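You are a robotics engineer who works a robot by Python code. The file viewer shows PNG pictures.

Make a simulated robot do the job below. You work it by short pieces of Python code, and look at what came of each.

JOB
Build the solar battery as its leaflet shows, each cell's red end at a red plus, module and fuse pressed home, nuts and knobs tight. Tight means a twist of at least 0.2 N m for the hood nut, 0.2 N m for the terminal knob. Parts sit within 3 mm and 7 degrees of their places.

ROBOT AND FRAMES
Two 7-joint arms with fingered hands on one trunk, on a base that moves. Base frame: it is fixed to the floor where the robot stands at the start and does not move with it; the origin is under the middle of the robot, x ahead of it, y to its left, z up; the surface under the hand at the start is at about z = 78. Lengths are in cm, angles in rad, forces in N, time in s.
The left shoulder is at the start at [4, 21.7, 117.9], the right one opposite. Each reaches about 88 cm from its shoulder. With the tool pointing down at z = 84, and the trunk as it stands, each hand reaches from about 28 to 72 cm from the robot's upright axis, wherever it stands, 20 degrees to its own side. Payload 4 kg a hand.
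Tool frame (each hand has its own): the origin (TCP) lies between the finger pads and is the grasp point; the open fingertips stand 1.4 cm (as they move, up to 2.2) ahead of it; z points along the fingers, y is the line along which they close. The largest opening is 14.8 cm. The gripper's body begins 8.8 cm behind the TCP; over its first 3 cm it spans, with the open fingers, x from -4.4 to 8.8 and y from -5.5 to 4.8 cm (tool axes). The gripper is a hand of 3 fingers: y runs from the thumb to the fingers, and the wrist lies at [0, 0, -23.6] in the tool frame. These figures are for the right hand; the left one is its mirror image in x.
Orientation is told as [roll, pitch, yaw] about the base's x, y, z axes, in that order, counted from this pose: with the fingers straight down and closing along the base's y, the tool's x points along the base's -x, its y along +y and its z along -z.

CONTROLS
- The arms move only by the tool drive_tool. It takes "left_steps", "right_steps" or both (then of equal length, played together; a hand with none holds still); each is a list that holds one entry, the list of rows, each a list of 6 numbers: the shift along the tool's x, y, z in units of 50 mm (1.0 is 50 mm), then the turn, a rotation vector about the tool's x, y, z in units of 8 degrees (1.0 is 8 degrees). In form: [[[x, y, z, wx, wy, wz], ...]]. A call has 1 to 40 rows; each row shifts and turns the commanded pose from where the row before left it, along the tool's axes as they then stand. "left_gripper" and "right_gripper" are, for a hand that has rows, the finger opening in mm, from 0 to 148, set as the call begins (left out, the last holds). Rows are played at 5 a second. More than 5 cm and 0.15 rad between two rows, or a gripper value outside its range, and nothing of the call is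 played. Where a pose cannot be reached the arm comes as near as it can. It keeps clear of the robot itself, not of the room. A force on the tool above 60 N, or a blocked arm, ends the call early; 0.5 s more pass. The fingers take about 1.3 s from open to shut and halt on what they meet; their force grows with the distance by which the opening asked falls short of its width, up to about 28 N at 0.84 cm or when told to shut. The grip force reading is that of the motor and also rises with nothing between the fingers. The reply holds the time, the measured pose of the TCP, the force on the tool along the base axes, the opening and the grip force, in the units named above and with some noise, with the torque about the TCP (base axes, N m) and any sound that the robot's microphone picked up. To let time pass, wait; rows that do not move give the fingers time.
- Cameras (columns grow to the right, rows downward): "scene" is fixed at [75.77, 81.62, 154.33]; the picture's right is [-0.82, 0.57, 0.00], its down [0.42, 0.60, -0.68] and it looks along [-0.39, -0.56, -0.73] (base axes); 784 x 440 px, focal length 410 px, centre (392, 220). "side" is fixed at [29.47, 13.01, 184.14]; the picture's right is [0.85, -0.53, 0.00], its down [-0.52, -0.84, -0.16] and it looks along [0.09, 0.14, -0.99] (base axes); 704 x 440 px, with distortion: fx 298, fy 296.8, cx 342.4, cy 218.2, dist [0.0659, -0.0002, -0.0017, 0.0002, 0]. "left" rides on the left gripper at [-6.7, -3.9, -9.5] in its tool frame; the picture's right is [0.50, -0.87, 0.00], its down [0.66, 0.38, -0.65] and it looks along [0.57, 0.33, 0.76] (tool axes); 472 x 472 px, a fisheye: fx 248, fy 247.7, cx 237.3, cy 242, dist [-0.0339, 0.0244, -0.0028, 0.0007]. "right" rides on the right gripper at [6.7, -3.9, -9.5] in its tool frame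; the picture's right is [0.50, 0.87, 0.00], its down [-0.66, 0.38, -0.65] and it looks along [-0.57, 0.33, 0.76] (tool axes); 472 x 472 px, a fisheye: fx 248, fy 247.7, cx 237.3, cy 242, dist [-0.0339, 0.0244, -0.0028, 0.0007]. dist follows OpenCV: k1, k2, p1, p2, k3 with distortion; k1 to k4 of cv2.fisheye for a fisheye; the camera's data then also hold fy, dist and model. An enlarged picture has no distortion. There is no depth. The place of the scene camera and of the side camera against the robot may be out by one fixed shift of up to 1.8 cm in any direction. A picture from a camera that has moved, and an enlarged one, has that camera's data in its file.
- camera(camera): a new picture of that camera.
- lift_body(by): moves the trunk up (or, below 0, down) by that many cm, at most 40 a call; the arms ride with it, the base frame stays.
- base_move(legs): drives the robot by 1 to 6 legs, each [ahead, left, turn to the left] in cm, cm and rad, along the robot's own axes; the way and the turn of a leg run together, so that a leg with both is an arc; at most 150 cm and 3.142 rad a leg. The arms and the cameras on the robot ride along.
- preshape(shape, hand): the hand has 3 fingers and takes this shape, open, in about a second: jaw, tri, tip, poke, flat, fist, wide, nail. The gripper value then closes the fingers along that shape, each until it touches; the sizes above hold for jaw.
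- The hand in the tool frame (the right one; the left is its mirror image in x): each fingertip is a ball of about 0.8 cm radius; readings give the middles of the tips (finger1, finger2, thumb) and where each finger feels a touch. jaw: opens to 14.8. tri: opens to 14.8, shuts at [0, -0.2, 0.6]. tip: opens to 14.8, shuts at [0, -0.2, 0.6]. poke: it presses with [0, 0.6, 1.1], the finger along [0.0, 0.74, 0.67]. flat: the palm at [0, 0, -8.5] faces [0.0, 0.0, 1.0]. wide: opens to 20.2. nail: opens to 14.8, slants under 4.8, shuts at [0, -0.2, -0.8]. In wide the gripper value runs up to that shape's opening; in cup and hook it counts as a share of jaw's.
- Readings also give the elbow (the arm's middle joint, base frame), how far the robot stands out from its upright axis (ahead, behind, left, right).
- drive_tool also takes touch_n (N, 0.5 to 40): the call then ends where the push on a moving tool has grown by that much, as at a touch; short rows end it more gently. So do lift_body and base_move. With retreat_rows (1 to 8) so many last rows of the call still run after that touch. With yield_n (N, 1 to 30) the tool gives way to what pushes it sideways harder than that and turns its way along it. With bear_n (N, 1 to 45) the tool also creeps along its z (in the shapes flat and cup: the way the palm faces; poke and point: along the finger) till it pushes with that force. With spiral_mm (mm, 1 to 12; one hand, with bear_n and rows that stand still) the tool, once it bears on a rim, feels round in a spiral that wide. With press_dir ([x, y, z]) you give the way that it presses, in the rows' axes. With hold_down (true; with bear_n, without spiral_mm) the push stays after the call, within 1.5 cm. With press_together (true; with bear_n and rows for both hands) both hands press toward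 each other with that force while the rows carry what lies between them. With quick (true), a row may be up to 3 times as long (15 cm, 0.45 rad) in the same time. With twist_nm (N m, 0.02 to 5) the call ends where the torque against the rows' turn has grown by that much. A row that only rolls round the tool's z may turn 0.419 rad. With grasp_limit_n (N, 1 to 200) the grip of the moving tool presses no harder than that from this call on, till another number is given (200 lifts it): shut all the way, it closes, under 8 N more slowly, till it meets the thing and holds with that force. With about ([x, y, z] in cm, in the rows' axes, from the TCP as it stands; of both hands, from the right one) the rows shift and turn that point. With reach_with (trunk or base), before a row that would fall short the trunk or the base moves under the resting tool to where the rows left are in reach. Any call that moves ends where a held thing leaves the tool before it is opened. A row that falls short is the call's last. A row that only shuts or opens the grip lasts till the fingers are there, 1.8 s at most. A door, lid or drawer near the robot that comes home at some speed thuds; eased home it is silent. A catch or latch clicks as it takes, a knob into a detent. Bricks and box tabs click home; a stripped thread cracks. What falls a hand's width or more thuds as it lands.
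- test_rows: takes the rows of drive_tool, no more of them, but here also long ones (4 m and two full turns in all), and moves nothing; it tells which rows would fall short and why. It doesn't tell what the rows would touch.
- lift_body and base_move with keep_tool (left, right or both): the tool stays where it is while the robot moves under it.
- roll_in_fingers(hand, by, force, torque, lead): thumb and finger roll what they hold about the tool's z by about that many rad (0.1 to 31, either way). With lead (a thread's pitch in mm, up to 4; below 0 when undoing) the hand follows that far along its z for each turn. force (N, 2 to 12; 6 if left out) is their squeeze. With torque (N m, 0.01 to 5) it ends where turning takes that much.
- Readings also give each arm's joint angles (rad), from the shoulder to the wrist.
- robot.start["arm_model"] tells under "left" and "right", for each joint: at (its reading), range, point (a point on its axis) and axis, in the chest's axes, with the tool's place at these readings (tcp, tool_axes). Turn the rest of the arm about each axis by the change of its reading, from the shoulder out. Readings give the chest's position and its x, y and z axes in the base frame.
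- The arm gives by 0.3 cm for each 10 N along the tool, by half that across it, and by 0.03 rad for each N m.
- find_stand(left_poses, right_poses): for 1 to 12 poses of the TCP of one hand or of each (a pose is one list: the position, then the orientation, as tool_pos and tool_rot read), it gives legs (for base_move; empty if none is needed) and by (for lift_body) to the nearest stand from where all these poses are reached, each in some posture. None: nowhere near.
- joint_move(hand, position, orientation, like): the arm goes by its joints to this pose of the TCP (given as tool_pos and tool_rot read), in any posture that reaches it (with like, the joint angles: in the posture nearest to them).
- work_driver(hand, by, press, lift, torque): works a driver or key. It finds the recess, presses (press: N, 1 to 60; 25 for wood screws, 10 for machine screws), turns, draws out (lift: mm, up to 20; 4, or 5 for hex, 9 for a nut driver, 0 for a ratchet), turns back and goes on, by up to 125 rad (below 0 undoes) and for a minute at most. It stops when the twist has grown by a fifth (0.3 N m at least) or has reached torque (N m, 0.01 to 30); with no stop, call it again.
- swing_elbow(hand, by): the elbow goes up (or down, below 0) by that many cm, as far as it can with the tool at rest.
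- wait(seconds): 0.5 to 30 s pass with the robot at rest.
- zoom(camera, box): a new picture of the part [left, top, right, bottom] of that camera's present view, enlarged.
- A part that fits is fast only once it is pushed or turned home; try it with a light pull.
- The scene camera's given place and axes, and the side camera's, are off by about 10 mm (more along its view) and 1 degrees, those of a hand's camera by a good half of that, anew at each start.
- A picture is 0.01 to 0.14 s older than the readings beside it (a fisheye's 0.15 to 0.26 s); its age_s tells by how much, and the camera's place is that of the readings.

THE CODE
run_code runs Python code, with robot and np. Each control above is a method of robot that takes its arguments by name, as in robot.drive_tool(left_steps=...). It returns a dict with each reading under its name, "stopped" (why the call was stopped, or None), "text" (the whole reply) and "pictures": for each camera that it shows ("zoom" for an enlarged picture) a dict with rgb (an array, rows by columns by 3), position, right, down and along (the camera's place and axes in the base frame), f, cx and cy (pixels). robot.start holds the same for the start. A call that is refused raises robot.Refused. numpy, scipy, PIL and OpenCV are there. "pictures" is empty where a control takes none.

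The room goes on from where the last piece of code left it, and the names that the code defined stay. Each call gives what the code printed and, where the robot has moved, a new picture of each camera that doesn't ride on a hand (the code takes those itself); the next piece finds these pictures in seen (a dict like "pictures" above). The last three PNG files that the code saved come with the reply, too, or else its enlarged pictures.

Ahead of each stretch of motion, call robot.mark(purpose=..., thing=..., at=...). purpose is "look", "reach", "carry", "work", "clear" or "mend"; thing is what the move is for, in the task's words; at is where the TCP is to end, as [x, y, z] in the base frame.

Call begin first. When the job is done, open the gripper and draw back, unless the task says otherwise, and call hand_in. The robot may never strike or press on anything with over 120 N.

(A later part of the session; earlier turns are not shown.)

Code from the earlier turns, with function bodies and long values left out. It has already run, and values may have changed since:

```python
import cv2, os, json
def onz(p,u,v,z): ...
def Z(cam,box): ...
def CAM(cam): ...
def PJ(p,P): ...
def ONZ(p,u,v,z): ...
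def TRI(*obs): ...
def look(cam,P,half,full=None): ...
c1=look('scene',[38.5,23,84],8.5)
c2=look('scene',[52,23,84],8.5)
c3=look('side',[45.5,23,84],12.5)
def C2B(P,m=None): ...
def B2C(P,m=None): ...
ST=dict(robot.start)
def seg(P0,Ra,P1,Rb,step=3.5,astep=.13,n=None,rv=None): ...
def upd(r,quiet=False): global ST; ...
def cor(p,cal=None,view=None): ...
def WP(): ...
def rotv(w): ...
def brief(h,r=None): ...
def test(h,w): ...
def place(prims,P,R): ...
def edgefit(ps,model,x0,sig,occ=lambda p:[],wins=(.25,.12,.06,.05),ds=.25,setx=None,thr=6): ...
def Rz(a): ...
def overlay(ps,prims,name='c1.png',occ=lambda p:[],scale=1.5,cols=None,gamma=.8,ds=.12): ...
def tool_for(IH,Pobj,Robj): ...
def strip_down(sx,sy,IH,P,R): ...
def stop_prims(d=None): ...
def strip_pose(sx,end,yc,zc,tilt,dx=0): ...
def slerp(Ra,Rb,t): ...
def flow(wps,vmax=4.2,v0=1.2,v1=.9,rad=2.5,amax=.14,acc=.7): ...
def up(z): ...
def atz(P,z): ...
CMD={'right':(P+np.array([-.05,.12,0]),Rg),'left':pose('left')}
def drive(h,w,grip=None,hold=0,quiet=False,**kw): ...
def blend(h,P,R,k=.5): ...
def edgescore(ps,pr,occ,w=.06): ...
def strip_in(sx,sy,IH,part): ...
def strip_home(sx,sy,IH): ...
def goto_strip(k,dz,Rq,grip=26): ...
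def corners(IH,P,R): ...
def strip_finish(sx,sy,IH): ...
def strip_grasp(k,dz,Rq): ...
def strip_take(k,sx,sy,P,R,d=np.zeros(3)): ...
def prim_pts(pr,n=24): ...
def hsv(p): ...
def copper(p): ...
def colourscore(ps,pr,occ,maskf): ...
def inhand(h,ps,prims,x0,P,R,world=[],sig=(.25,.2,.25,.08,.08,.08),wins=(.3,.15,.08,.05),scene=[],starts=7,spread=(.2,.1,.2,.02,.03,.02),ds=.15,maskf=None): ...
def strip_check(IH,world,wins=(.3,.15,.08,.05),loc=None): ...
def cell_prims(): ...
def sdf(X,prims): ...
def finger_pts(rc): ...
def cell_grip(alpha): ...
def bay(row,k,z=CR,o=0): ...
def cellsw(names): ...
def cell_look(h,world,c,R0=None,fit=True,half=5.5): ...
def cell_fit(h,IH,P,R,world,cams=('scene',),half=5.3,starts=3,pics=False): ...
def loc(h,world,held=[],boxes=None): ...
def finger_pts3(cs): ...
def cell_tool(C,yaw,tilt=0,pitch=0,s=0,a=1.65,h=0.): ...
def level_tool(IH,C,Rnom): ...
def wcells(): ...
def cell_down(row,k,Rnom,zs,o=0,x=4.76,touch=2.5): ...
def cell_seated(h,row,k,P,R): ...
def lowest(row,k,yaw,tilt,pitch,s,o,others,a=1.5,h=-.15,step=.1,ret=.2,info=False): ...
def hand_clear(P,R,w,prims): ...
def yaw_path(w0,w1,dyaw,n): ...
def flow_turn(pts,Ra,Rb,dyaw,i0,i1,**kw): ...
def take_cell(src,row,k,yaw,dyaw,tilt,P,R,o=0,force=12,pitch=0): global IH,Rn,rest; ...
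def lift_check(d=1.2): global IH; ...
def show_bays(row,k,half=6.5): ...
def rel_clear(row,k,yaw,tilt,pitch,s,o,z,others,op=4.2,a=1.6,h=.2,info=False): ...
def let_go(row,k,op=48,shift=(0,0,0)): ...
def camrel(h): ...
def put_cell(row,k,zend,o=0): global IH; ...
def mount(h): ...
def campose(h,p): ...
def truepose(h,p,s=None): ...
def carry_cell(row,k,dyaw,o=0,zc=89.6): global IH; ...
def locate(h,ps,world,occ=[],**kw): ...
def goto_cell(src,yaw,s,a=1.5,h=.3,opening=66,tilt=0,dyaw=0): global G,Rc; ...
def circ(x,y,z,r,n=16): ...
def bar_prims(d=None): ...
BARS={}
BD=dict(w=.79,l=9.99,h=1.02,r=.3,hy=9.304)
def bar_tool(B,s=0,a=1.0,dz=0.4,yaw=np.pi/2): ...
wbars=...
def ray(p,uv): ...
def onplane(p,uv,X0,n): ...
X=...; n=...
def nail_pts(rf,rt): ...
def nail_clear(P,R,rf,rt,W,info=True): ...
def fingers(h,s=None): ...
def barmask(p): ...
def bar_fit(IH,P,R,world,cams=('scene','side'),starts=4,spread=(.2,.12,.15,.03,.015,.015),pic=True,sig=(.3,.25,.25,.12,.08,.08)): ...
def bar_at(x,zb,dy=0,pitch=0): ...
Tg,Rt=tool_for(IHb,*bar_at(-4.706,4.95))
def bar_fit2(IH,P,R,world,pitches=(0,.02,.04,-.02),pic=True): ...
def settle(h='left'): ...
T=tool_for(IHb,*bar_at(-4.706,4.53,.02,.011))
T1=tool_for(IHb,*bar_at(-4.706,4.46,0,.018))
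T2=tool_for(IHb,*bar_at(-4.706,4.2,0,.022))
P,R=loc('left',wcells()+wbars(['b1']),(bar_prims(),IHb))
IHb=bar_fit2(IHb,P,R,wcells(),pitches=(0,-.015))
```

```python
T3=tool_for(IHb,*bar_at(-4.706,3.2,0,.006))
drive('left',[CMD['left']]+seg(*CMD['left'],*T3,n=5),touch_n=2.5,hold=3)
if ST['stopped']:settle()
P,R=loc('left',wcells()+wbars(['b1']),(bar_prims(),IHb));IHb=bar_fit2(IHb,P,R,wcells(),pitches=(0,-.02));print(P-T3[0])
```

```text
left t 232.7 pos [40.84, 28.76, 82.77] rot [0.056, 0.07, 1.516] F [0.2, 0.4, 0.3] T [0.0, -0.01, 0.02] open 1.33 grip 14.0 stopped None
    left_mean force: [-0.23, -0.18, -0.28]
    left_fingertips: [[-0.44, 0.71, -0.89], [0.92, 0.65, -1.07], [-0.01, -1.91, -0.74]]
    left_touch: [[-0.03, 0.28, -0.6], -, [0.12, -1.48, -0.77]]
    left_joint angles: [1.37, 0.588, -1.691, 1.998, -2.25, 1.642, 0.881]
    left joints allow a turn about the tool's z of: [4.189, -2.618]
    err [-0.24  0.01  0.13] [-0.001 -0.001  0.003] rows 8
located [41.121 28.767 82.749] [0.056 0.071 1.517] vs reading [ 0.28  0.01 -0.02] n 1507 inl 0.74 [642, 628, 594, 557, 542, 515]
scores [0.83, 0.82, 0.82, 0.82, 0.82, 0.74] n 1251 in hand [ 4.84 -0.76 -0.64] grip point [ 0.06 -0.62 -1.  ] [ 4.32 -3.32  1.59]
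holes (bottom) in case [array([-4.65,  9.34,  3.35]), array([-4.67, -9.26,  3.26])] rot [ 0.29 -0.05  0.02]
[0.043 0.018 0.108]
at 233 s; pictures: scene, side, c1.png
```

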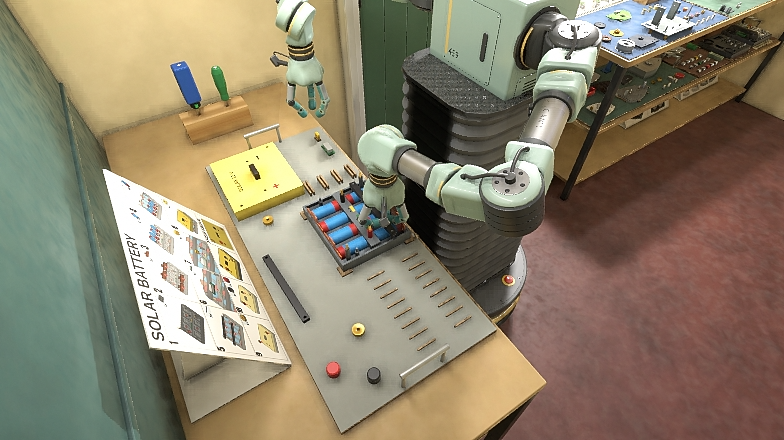

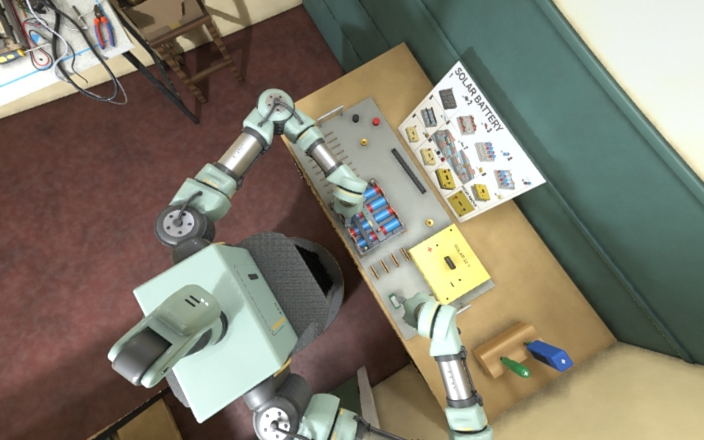

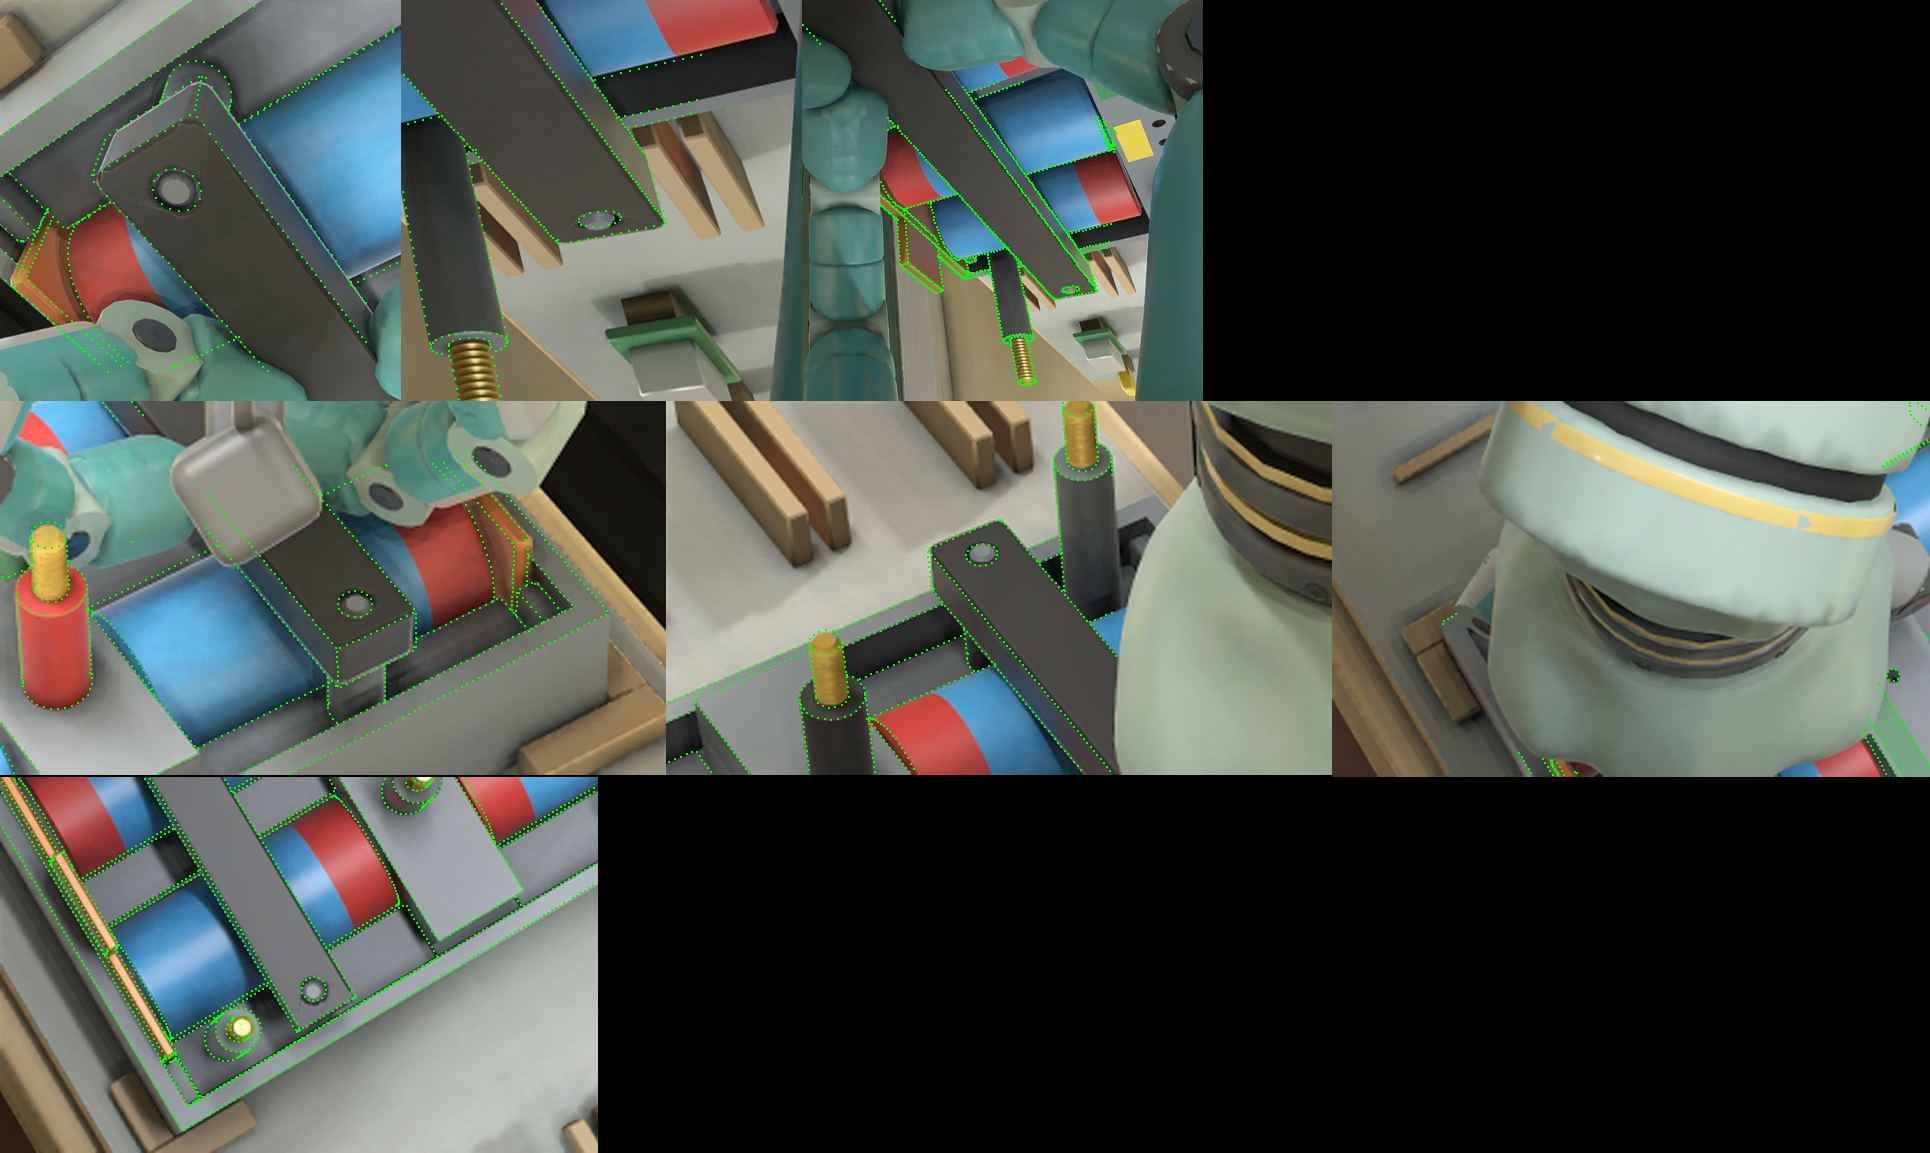

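```python
print([round(nail_clear(P+up(z),R,2.7,2.7,wcells(),z==0),2) for z in(0,.5,1,2,3)])
C,Q=CMD['left']
robot.mark(purpose='clear',thing='bar',at=list(map(float,C+up(5.5))))
drive('left',[(C,Q)]*4+[(C+up(z),Q) for z in(.3,.9,2,3.6,5.4)],grip=38,hold=2)
BARS['b0']=bar_at(-4.706,3.2)
P,R=loc('left',wcells()+wbars(BARS))
def bar_check(b):
    Pb,Rb=BARS[b];ps=[look(c,Pb+Rb@[0,s*8.6,-.3],2.6) for c in('scene','side') for s in(1,-1)]+[look('left',Pb+Rb@[0,s*8.6,-.3],2.6) for s in(-1,)]
    fo=fingers('left')+wcells();m=lambda x:place(bar_prims(),Pb+x[:3],rotv(x[3:])@Rb)
    x,info=edgefit(ps,m,np.zeros(6),(.15,.15,.2,.02,.03,.02),occ=lambda p:fo,wins=(.15,.1,.05),ds=.12)
    print([B2C(Pb+x[:3]+rotv(x[3:])@Rb@[0,s*BD['hy'],-BD['h']]).round(2) for s in(1,-1)],info['n'],info['inl'])
    overlay(ps,m(x),occ=lambda p:fo,scale=.85,cols=3)
bar_check('b0')
```

```text
clear 0.08 at [-6.6  7.3  4.1] by [-4.8  6.9  1.6]
[np.float64(0.08), np.float64(0.58), np.float64(0.99), np.float64(1.25), np.float64(1.42)]
left t 235.6 pos [40.85, 28.71, 88.04] rot [0.056, 0.072, 1.516] F [-0.8, -0.4, -1.1] T [-0.01, -0.04, -0.01] open 3.8 grip 0.1 stopped None
    left_mean force: [-0.44, 0.02, 0.22]
    left_fingertips: [[-2.3, 1.43, -0.8], [2.31, 1.28, -0.79], [-0.04, -2.68, -0.78]]
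    left_joint angles: [1.468, 0.599, -1.644, 2.049, -2.171, 1.721, 0.871]
    left joints allow a turn about the tool's z of: [4.014, -2.618]
    err [-0.23 -0.04 -0.  ] [-0.003 -0.001  0.003] rows 10
located [41.033 28.765 87.845] [0.052 0.072 1.518] vs reading [ 0.18  0.05 -0.2 ] n 3011 inl 0.62 [1135, 1109, 1083, 1083, 1060, 1011]
[array([-4.62,  9.39,  3.25]), array([-4.74, -9.21,  3.17])] 747 0.73
at 236 s; pictures: scene, side, c1.png
```

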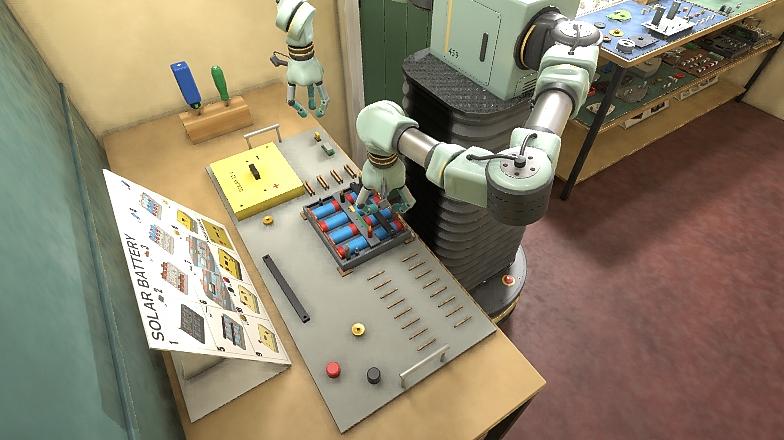

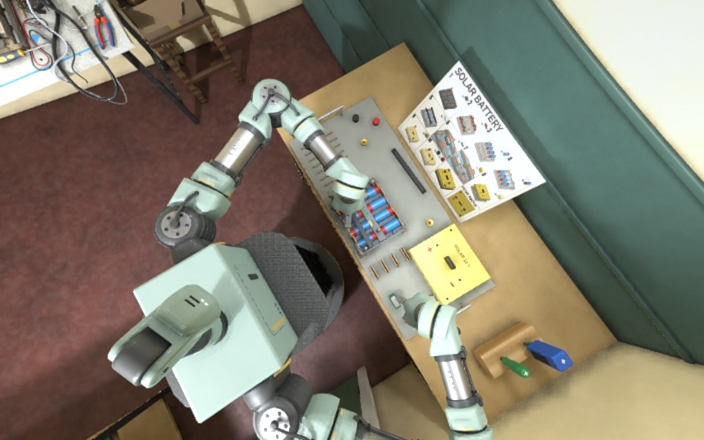

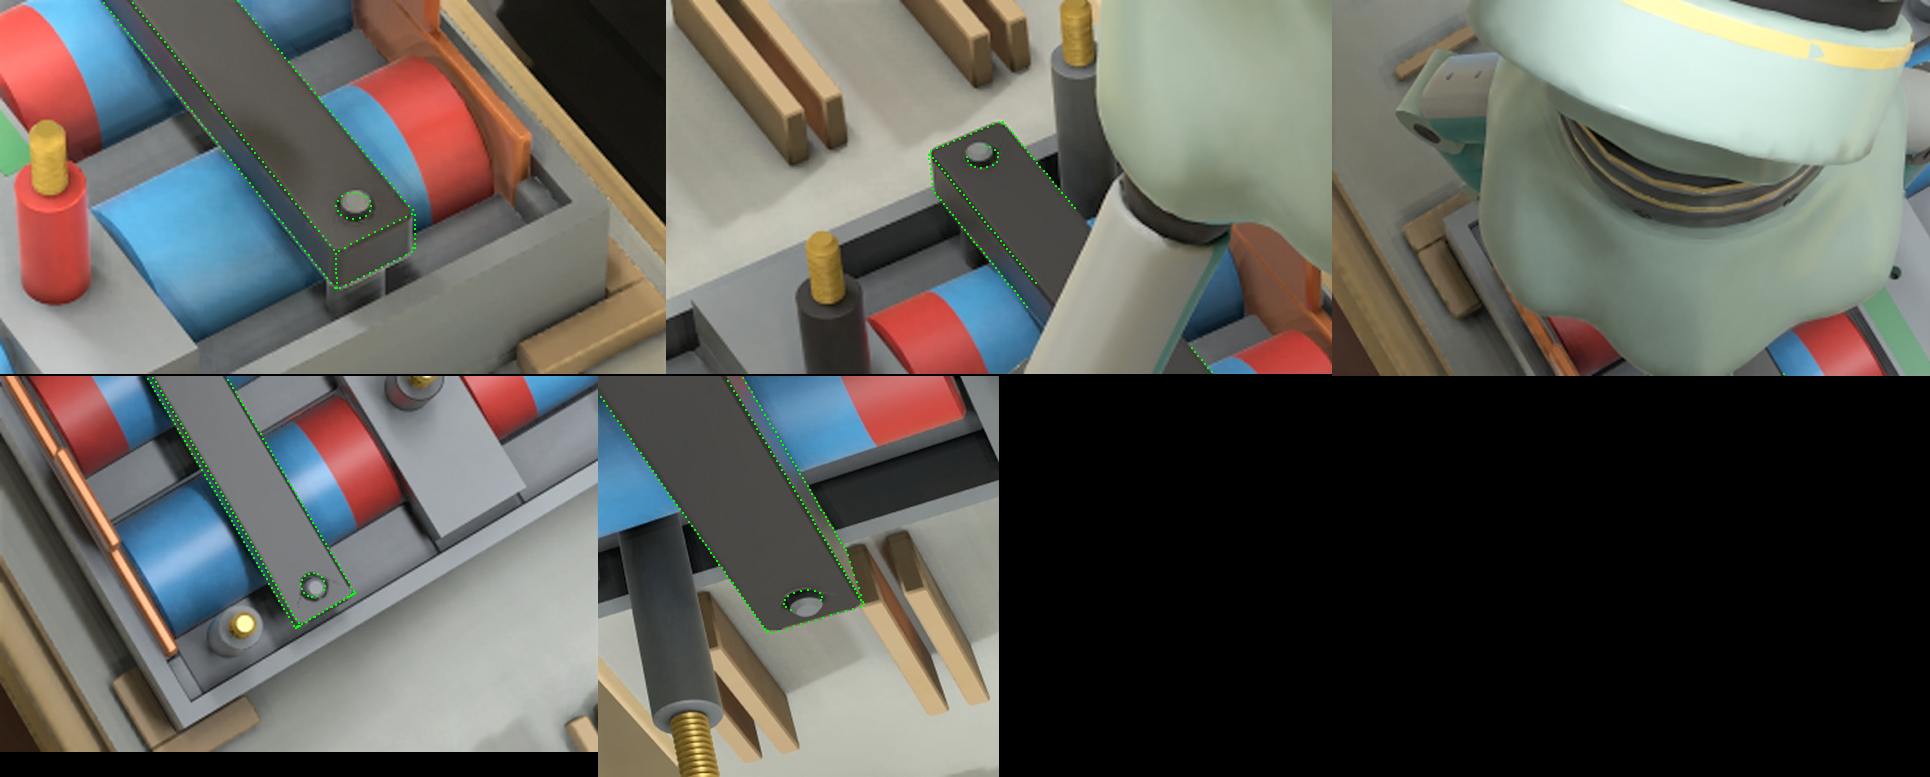

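```python
blend('left',P,R,.4)
a=Z('side',[230,200,390,340]);b=Z('scene',[390,40,580,340]);c=CAM('right')
def grid(p,zs,xs,ys):
    im=p['rgb'].copy()
    for z,col in zs:
        for x in xs:
            uv=PJ(p,np.array([[x,y,z] for y in ys]));cv2.polylines(im,[np.round(uv).astype(np.int32)],False,col,1);cv2.putText(im,str(x),tuple(np.round(uv[len(uv)//2]).astype(int).tolist()),0,.45,col,1)
    q=dict(p);q['rgb']=im;return q
overlay([grid(p,[(78,(255,0,255))],[15,20,25,30,35],np.linspace(-5,45,20)) for p in(a,b,c)],[],scale=1.25,cols=2)
```

```text
true - cmd [-0.05  0.02 -0.2 ] [-0.003 -0.005  0.005]
at 236 s; pictures: c1.png
```

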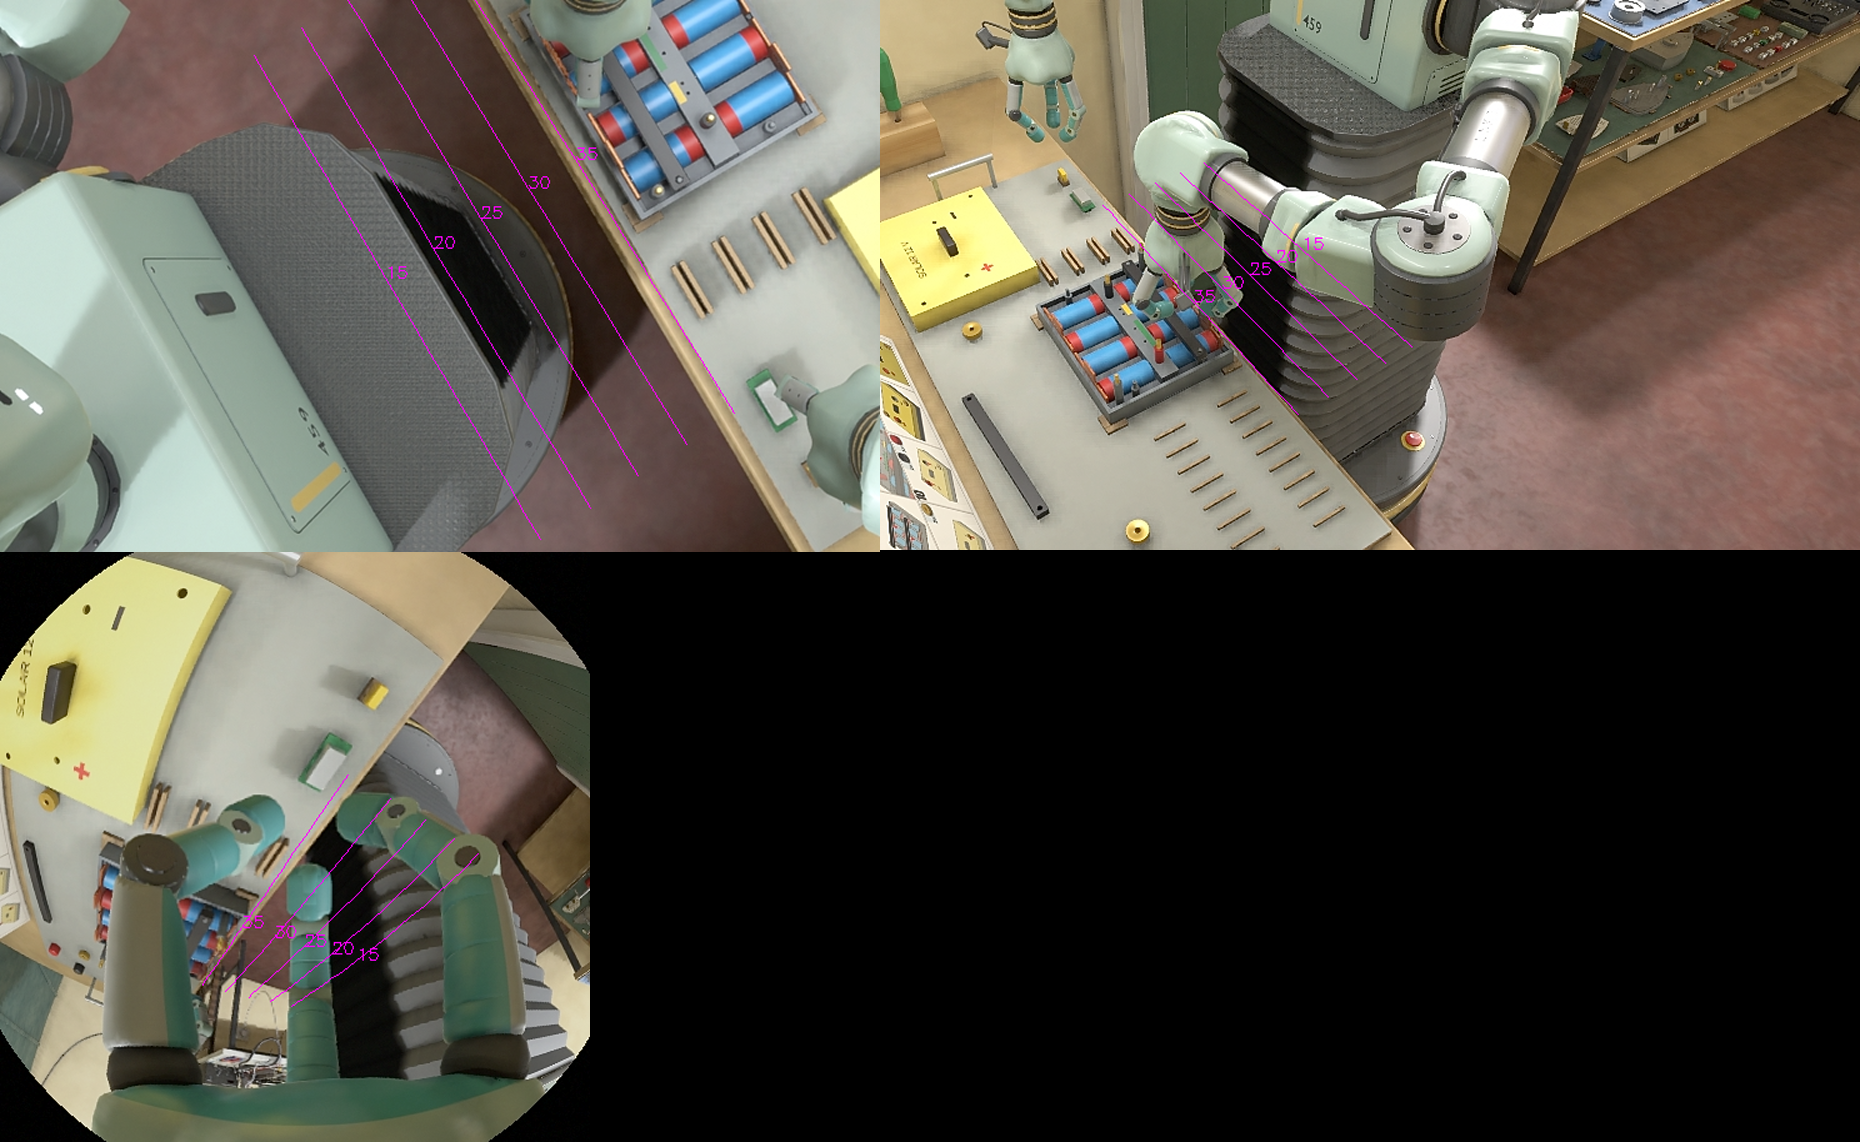

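```python
G,Rc=bar_tool(BARS['b1'],0.5,a=.72,dz=0.05)
robot.mark(purpose='reach',thing='bar',at=list(map(float,G)))
b0=np.array(ST['robot x, y, heading']) if 'robot x, y, heading' in ST else None
print([k for k in ST if 'robot' in k or 'chest' in k or 'base' in k])
def basepose():
    l=[l for l in ST['text'].split('\n') if l.startswith('robot x')][0];return np.array(eval(l.split(':')[1]))
b0=basepose();upd(robot.base_move(legs=[[5.,0.,0.]]),True);brief('left');brief('right');b1=basepose();print(b0,b1)
D=Rz(b1[2]-b0[2])
for h in('left','right'):CMD[h]=(np.r_[b1[:2],0]+D@(CMD[h][0]-np.r_[b0[:2],0]),D@CMD[h][1])
P,R=loc('left',wcells()+wbars(BARS));blend('left',P,R,.7)
print(nail_clear(G,Rc,2.7,2.7,wbars(['b1'])))
```

```text
['robot x, y, heading', 'chest position', 'chest axes']
left t 237.4 pos [45.76, 28.76, 88.16] rot [0.055, 0.074, 1.518] F [0.4, 0.4, -0.2] T [-0.02, 0.02, 0.01] open 3.8 grip 0.1 stopped None
    left_fingertips: [[-2.3, 1.43, -0.8], [2.31, 1.28, -0.79], [-0.04, -2.68, -0.78]]
    left_joint angles: [1.468, 0.599, -1.644, 2.051, -2.171, 1.721, 0.871]
right t 237.4 pos [45.59, -6.78, 93.94] rot [-0.005, -0.006, 1.541] F [-0.2, 0.6, 0.0] T [0.03, -0.02, 0.01] open 2.57 grip 0.0 stopped None
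    right_fingertips: [[1.76, 1.02, 0.6], [-1.87, 1.11, 0.64], [-0.08, -2.13, 0.67]]
    right_joint angles: [1.754, 0.941, -1.813, 2.175, -2.066, 1.712, 0.724]
[-0.12  17.9    0.001] [ 5.15  17.63   0.001]
located [46.23  28.754 87.971] [0.054 0.071 1.518] vs reading [ 0.47 -0.01 -0.19] n 2867 inl 0.64 [1196, 1190, 1170, 1114, 1109, 1092]
true - cmd [-0.1   0.27  0.01] [-0.001 -0.001  0.003]
clear 0.34 at [23.7  7.7  0.4] by [21.8  7.1  0.1]
0.34000000000000663
at 237 s; pictures: scene, side, 1235_zoom.png, 1236_zoom.png, 1237_zoom.png
```

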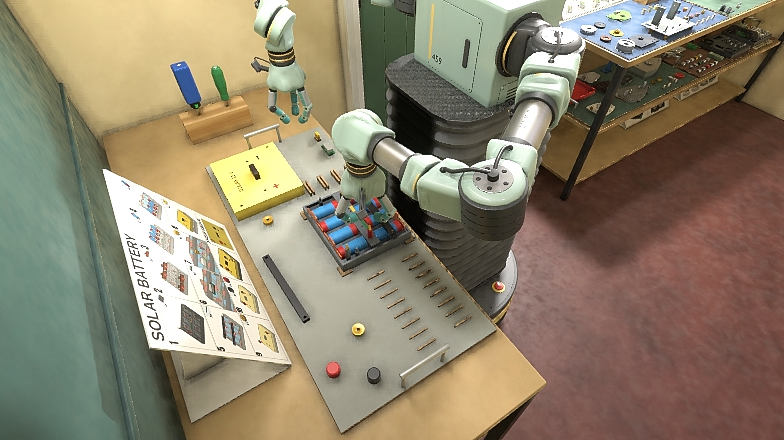

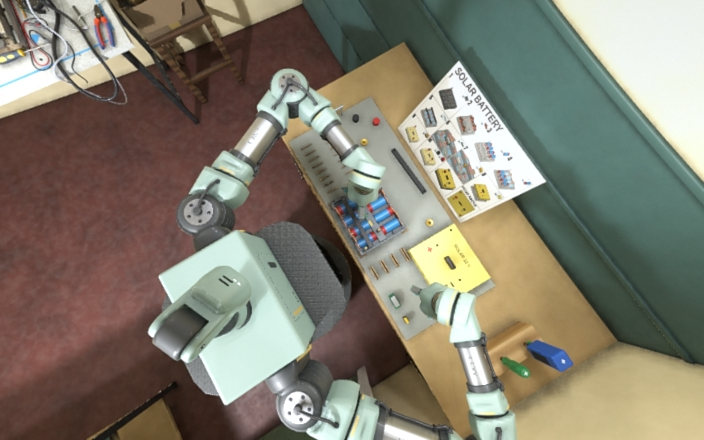

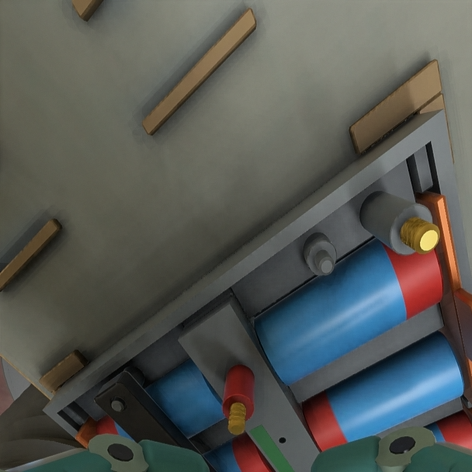

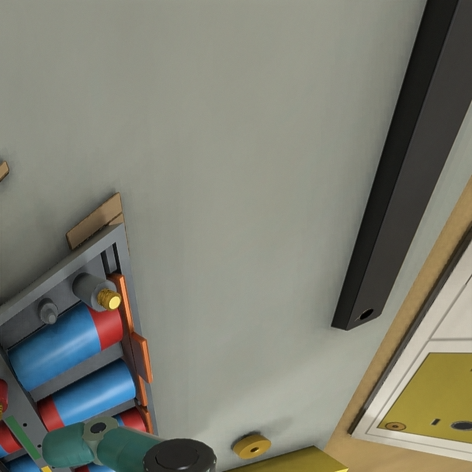

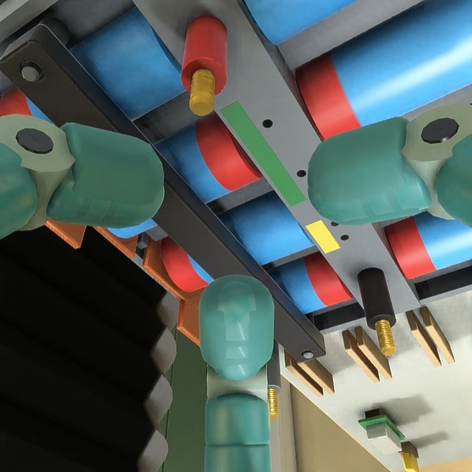

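```python
S=CAM('scene');D_=CAM('side')
def tri(obs):
    A=np.zeros((3,3));b=np.zeros(3)
    for p,uv in obs:
        q=cor(p);d=unproj(q,uv) if 'unproj' in globals() else None
    return None
za=[Z('scene',[270,345,310,385]),Z('scene',[130,328,170,368]),Z('scene',[84,150,124,190]),Z('scene',[200,175,250,225])]
zb=[Z('side',[384,113,414,143]),Z('side',[444,47,474,77]),Z('side',[530,167,560,197]),Z('side',[448,206,478,236])]
overlay(za+zb,[],scale=.62,cols=4)
```

```text
at 237 s; pictures: c1.png
```

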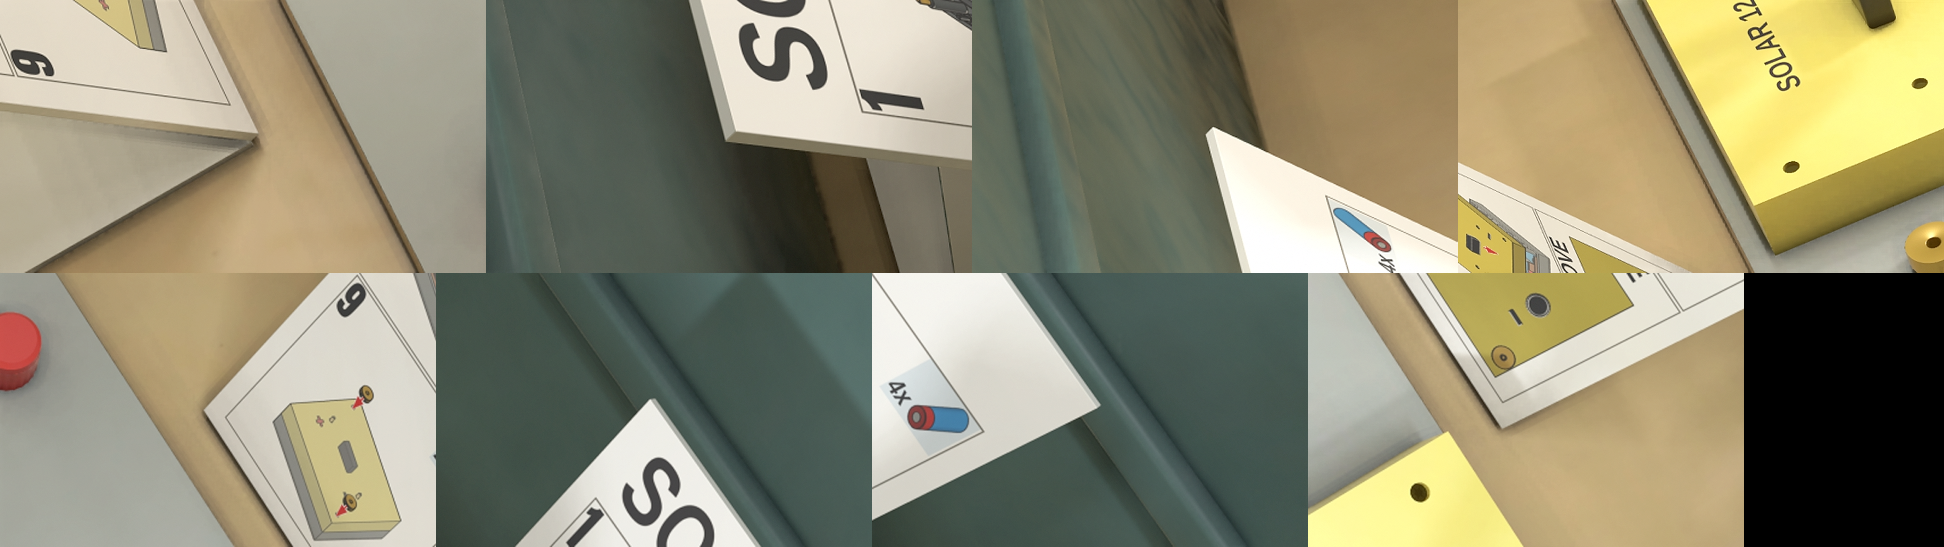

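```python
def tri(*obs):
    A=np.zeros((3,3));b=np.zeros(3);rs=[]
    for q,u,v in obs:
        o=np.array(q['position']);d=np.array(onz(q,u,v,o[2]-10.))-o;d/=np.linalg.norm(d);M=np.eye(3)-np.outer(d,d);A+=M;b+=M@o;rs.append((o,M))
    X=np.linalg.solve(A,b);return X,[round(float(np.linalg.norm(M@(X-o))),3) for o,M in rs]
s=.62
c1=TRI((za[0],258/s,134/s),(zb[0],205/s,(410-273)/s));c2=TRI((za[1],(736-486)/s,132/s),(zb[1],(652-436)/s,(400-273)/s));c3=TRI((za[2],(1214-972)/s,128/s),(zb[2],(1098-872)/s,(405-273)/s))
print(c1,c2,c3);c4=ONZ(zb[3],(1502-1308)/s,(428-273)/s,c1[0][2]);print(c4)
n=np.cross(c2[0]-c1[0],c3[0]-c2[0]);n/=np.linalg.norm(n);n*=np.sign(n[2]);print(n);LEAF=(c1[0],n)
X=nail_pts(2.7,2.7)@Rc.T+G;print('fingers',((X-c1[0])@n).min()-1.1,'camera',(G+Rc@mount('left')[0]-c1[0])@n-2.2,'palm',(G+up(10)-c1[0])@n-5.5)
```

```text
Traceback (most recent call last):
  File "code134", line 7, in <module>
    c1=TRI((za[0],258/s,134/s),(zb[0],205/s,(410-273)/s));c2=TRI((za[1],(736-486)/s,132/s),(zb[1],(652-436)/s,(400-273)/s));c3=TRI((za[2],(1214-972)/s,128/s),(zb[2],(1098-872)/s,(405-273)/s))
  File "code7", line 13, in TRI
    def TRI(*obs): return tri(*[(cor(p),u,v) for p,u,v in obs])
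                          ~~~^^^^^^^^^^^^^^^^^^^^^^^^^^^^^^^^^^
  File "code134", line 4, in tri
    o=np.array(q['position']);d=np.array(onz(q,u,v,o[2]-10.))-o;d/=np.linalg.norm(d);M=np.eye(3)-np.outer(d,d);A+=M;b+=M@o;rs.append((o,M))
                                         ~~~^^^^^^^^^^^^^^^^
  File "code2", line 18, in onz
    o,d=ray(p,u,v); return o+d*(z-o[2])/d[2]
        ~~~^^^^^^^
TypeError: ray() takes 2 positional arguments but 3 were given
at 237 s; pictures: none, as the robot has not moved
```

```python
import linecache,ast
def restore(name,codefile):
    src=''.join(linecache.getlines(codefile));t=ast.parse(src)
    for nd in t.body:
        if isinstance(nd,ast.FunctionDef) and nd.name==name:
            code=ast.get_source_segment(src,nd);print(code);exec(code,globals());return
    print('not in',codefile)
restore('ray','code2');restore('tri','code2')
c1=TRI((za[0],258/s,134/s),(zb[0],205/s,(410-273)/s));c2=TRI((za[1],(736-486)/s,132/s),(zb[1],(652-436)/s,(400-273)/s));c3=TRI((za[2],(1214-972)/s,128/s),(zb[2],(1098-872)/s,(405-273)/s))
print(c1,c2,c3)
c1,c2,c3=[np.array(c[0] if isinstance(c,tuple) else c) for c in(c1,c2,c3)]
c4=ONZ(zb[3],(1502-1308)/s,(428-273)/s,c1[2]);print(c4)
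n=np.cross(c2-c1,c3-c2);n/=np.linalg.norm(n);n*=np.sign(n[2]);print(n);LEAF=(c1,n)
X=nail_pts(2.7,2.7)@Rc.T+G;print('fingers',((X-c1)@n).min()-1.1,'camera',(G+Rc@mount('left')[0]-c1)@n-2.2,'palm',(G+up(10)-c1)@n-5.5)
```

```text
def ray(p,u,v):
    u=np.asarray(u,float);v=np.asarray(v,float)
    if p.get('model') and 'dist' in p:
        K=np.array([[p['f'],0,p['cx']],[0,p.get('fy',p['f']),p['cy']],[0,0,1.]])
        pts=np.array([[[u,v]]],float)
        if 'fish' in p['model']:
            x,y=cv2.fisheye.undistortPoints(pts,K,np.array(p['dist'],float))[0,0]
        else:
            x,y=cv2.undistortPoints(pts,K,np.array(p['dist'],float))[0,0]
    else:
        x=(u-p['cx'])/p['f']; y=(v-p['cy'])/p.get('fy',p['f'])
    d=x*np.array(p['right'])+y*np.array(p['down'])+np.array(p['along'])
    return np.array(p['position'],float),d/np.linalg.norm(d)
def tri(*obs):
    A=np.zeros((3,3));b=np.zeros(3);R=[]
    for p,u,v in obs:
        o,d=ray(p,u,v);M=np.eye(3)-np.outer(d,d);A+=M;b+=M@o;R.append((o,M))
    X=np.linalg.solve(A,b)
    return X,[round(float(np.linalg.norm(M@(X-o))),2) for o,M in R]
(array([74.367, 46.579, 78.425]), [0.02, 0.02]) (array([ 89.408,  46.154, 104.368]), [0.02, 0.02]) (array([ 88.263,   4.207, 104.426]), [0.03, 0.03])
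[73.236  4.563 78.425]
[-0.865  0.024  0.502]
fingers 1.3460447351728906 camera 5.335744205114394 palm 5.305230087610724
at 237 s; pictures: none, as the robot has not moved
```

```python
C,Q=CMD['left']
w=flow([(C,Q),(np.array([63.,30.4,88]),Rc),(atz(G,85.),Rc),(atz(G,80.7),Rc)],v0=1.2,v1=.6,rad=2.5)
if test('left',w):
    drive('left',w,hold=3)
    P,R=loc('left',wcells()+wbars(BARS));blend('left',P,R,.8);print('bar in tool',R.T@(BARS['b1'][0]-P))
    overlay([look('left',P,5.5),look('scene',P,6.5)],wcells()+wbars(BARS),occ=lambda p:fingers('left'),scale=1.4,cols=2)
```

```text
every row is in reach
left t 240.7 pos [67.25, 30.85, 80.91] rot [0.0, 0.003, 1.606] F [-0.6, -0.1, -0.2] T [0.0, -0.02, -0.03] open 3.8 grip 0.2 stopped None
    left_mean force: [-0.09, -0.03, -0.2]
    left_fingertips: [[-2.3, 1.43, -0.8], [2.31, 1.28, -0.79], [-0.04, -2.68, -0.78]]
    left_joint angles: [1.405, 0.279, -1.709, 0.983, -2.072, 1.58, 0.288]
    left joints allow a turn about the tool's z of: [3.316, -2.967]
    err [-0.28  0.04  0.21] [-0.003 -0.     0.003] rows 12
located [67.544 31.016 80.703] [0.001 0.012 1.607] vs reading [ 0.29  0.17 -0.21] n 394 inl 0.79 [169, 165, 164, 158, 153, 147]
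true - cmd [0.01 0.21 0.  ] [-0.012  0.001  0.005]
bar in tool [ 0.702 -0.701  0.791]
at 241 s; pictures: scene, side, c1.png
```

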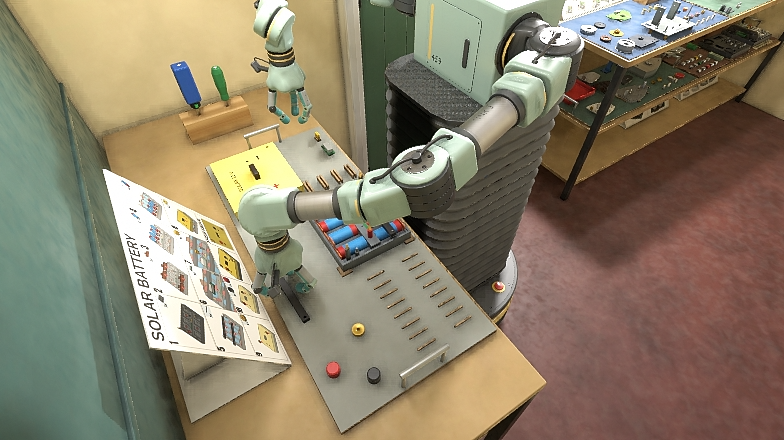

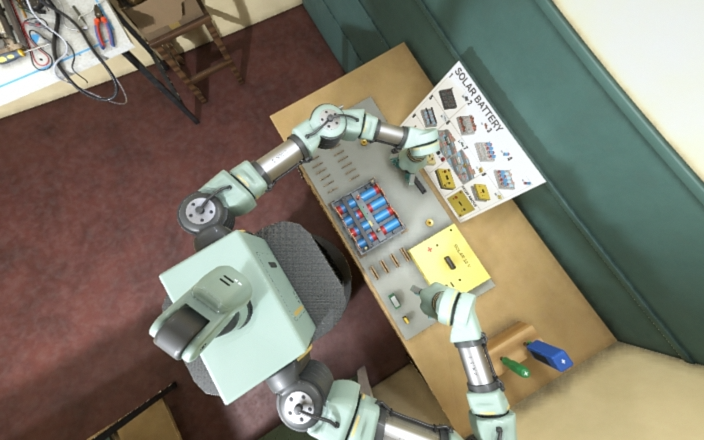

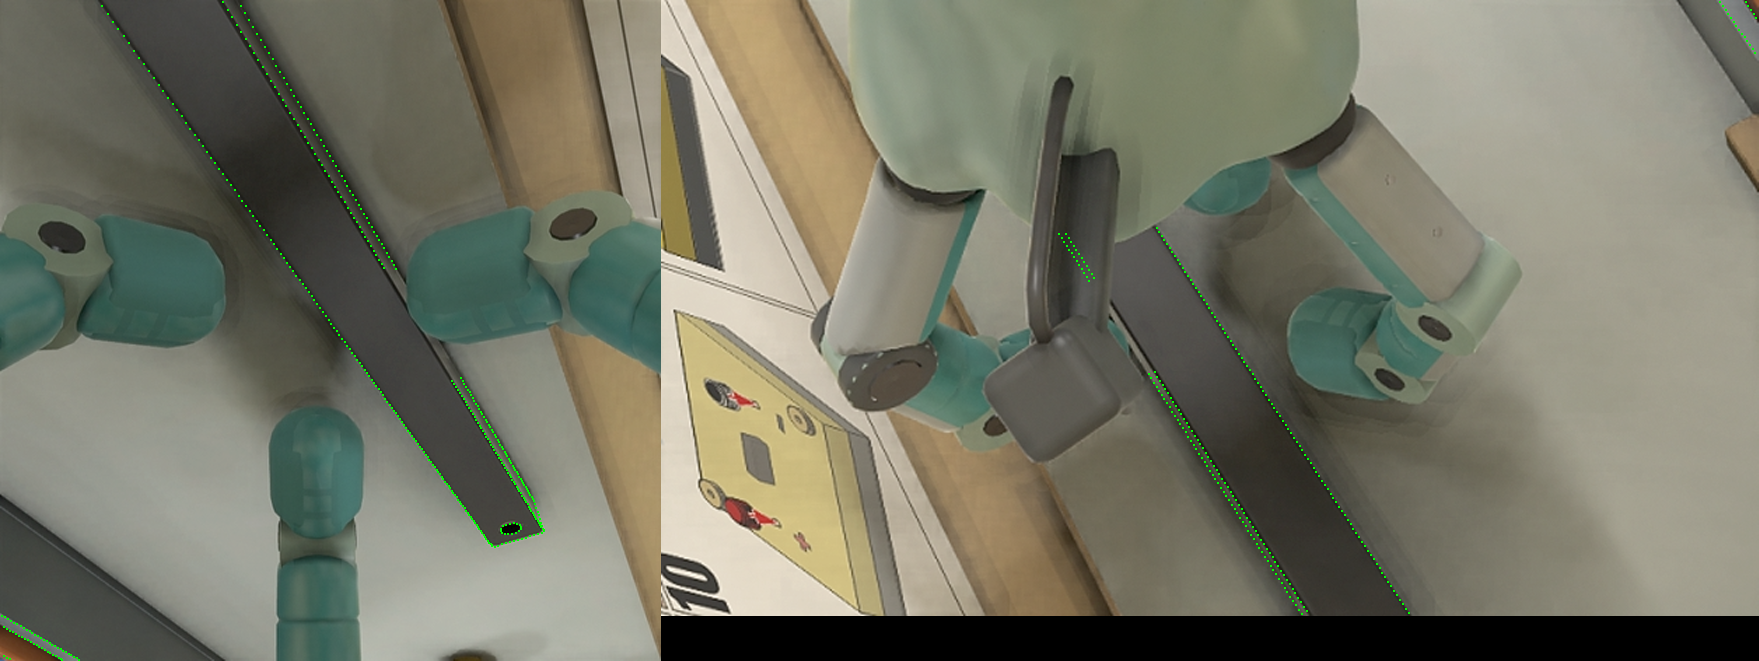

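```python
C,Q=CMD['left']
w=[(C,Q)]+[(atz(G,z),Rc) for z in(80.2,79.7,79.35,79.1,78.9,78.7,78.5)]
r=drive('left',w,touch_n=2.5)
if r['stopped'] and ST['left_tool_pos'][2]<79.35:
    upd(robot.drive_tool(left_steps=[[[0.]*6]*8],left_gripper=0,grasp_limit_n=14,bear_n=3),True);brief('left')
    for i in range(3):
        if ST['left_finger_force']>10:break
        settle()
    P,R=loc('left',wcells()+wbars(['b0']));blend('left',P,R,.5)
    robot.mark(purpose='carry',thing='bar',at=list(map(float,C2B([4,0.5,3.3]))))
    C,Q=CMD['left'];IHb=(np.array([.55,-.68,-1.0]),Rc.T@BARS['b1'][1])
    drive('left',[(C,Q),(C+up(.6),Q),(C+up(1.4),Q),(C+up(2.2),Q)],hold=4)
    P,R=loc('left',wcells()+wbars(['b0']),(bar_prims(),IHb))
    IHb=bar_fit(IHb,P,R,wcells(),spread=(.2,.15,.2,.04,.03,.03),starts=6,pic=False);IHb=bar_fit2(IHb,P,R,wcells(),pitches=(0,))
```

```text
left t 242.9 pos [67.31, 30.75, 78.98] rot [0.001, -0.011, 1.596] F [0.7, -0.5, 1.8] T [-0.01, -0.04, 0.03] open 3.86 grip 0.0 stopped stopped in row 7 (left hand): the force on the tool changed by as much as was asked; the commanded pose now lies on the row's line, as far along as the tool got
    left_fingertips: [[-2.3, 1.43, -0.8], [2.31, 1.28, -0.79], [-0.04, -2.68, -0.78]]
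    left_touch: [-, [2.03, 0.86, 0.04], [-0.05, -2.71, -0.04]]
    left_joint angles: [1.375, 0.253, -1.717, 0.937, -2.077, 1.555, 0.274]
    left joints allow a turn about the tool's z of: [3.316, -2.967]
    stopped in row 7 (left hand): the force on the tool changed by as much as was asked; the commanded pose now lies on the row's line, as far along as the tool got
    err [-0.22 -0.06  0.  ] [ 0.011  0.001 -0.007] rows 7
left t 245.4 pos [67.33, 30.8, 78.93] rot [0.001, -0.009, 1.596] F [-0.9, 0.1, 3.6] T [-0.03, -0.05, 0.02] open 1.54 grip 14.2 stopped None
    left_mean force: [-0.47, 0.88, 2.58]
    left_fingertips: [[-0.49, 0.64, -0.94], [0.82, 0.76, -1.11], [0.01, -2.03, -0.82]]
    left_touch: [[-0.25, 0.21, -0.44], [0.58, 0.23, -0.59], [0.15, -1.6, -0.56]]
    left_joint angles: [1.374, 0.253, -1.717, 0.934, -2.077, 1.553, 0.274]
    left joints allow a turn about the tool's z of: [3.316, -2.967]
no landmarks; camera pose [67.08 30.87 78.82]
true - cmd [-0.46  0.07 -0.16] [ 0.007  0.003 -0.006]
left t 246.9 pos [67.15, 30.92, 80.96] rot [0.003, -0.011, 1.596] F [-0.3, -0.2, -1.1] T [-0.04, 0.01, -0.01] open 1.54 grip 14.0 stopped None
    left_mean force: [0.07, -0.04, -0.36]
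    left_fingertips: [[-0.6, 0.59, -0.92], [0.83, 0.67, -1.04], [-0.02, -2.08, -0.9]]
    left_touch: [[-0.38, -0.01, -0.63], [0.64, 0.15, -0.59], [-0.04, -1.62, -0.79]]
    left_joint angles: [1.412, 0.271, -1.721, 0.979, -2.072, 1.587, 0.283]
    left joints allow a turn about the tool's z of: [3.316, -2.967]
    err [-0.16  0.08 -0.14] [ 0.007  0.002 -0.004] rows 7
no landmarks; camera pose [67.08 30.96 80.97]
in hand [ 0.758 -0.674 -1.057] deg [ 3.52 -1.18 -0.68] n 895 scores [0.59, 0.59, 0.56, 0.55, 0.54, 0.53, 0.53, 0.5] sd [0.006 0.003 0.006] [0.23 0.04 0.02]
holes (bottom) in case [array([20.75, 16.31,  1.92]), array([21.92, -2.25,  1.36])] rot [ 1.83 -3.26  3.65]
scores [0.6, 0.6, 0.59] n 884 in hand [ 0.82 -0.67 -1.05] grip point [ 0.02 -0.66 -1.07] [ 1.35 -3.44  0.62]
holes (bottom) in case [array([20.76, 16.25,  1.93]), array([21.91, -2.31,  1.32])] rot [ 1.99 -3.19  3.59]
at 247 s; pictures: scene, side, c1.png
```

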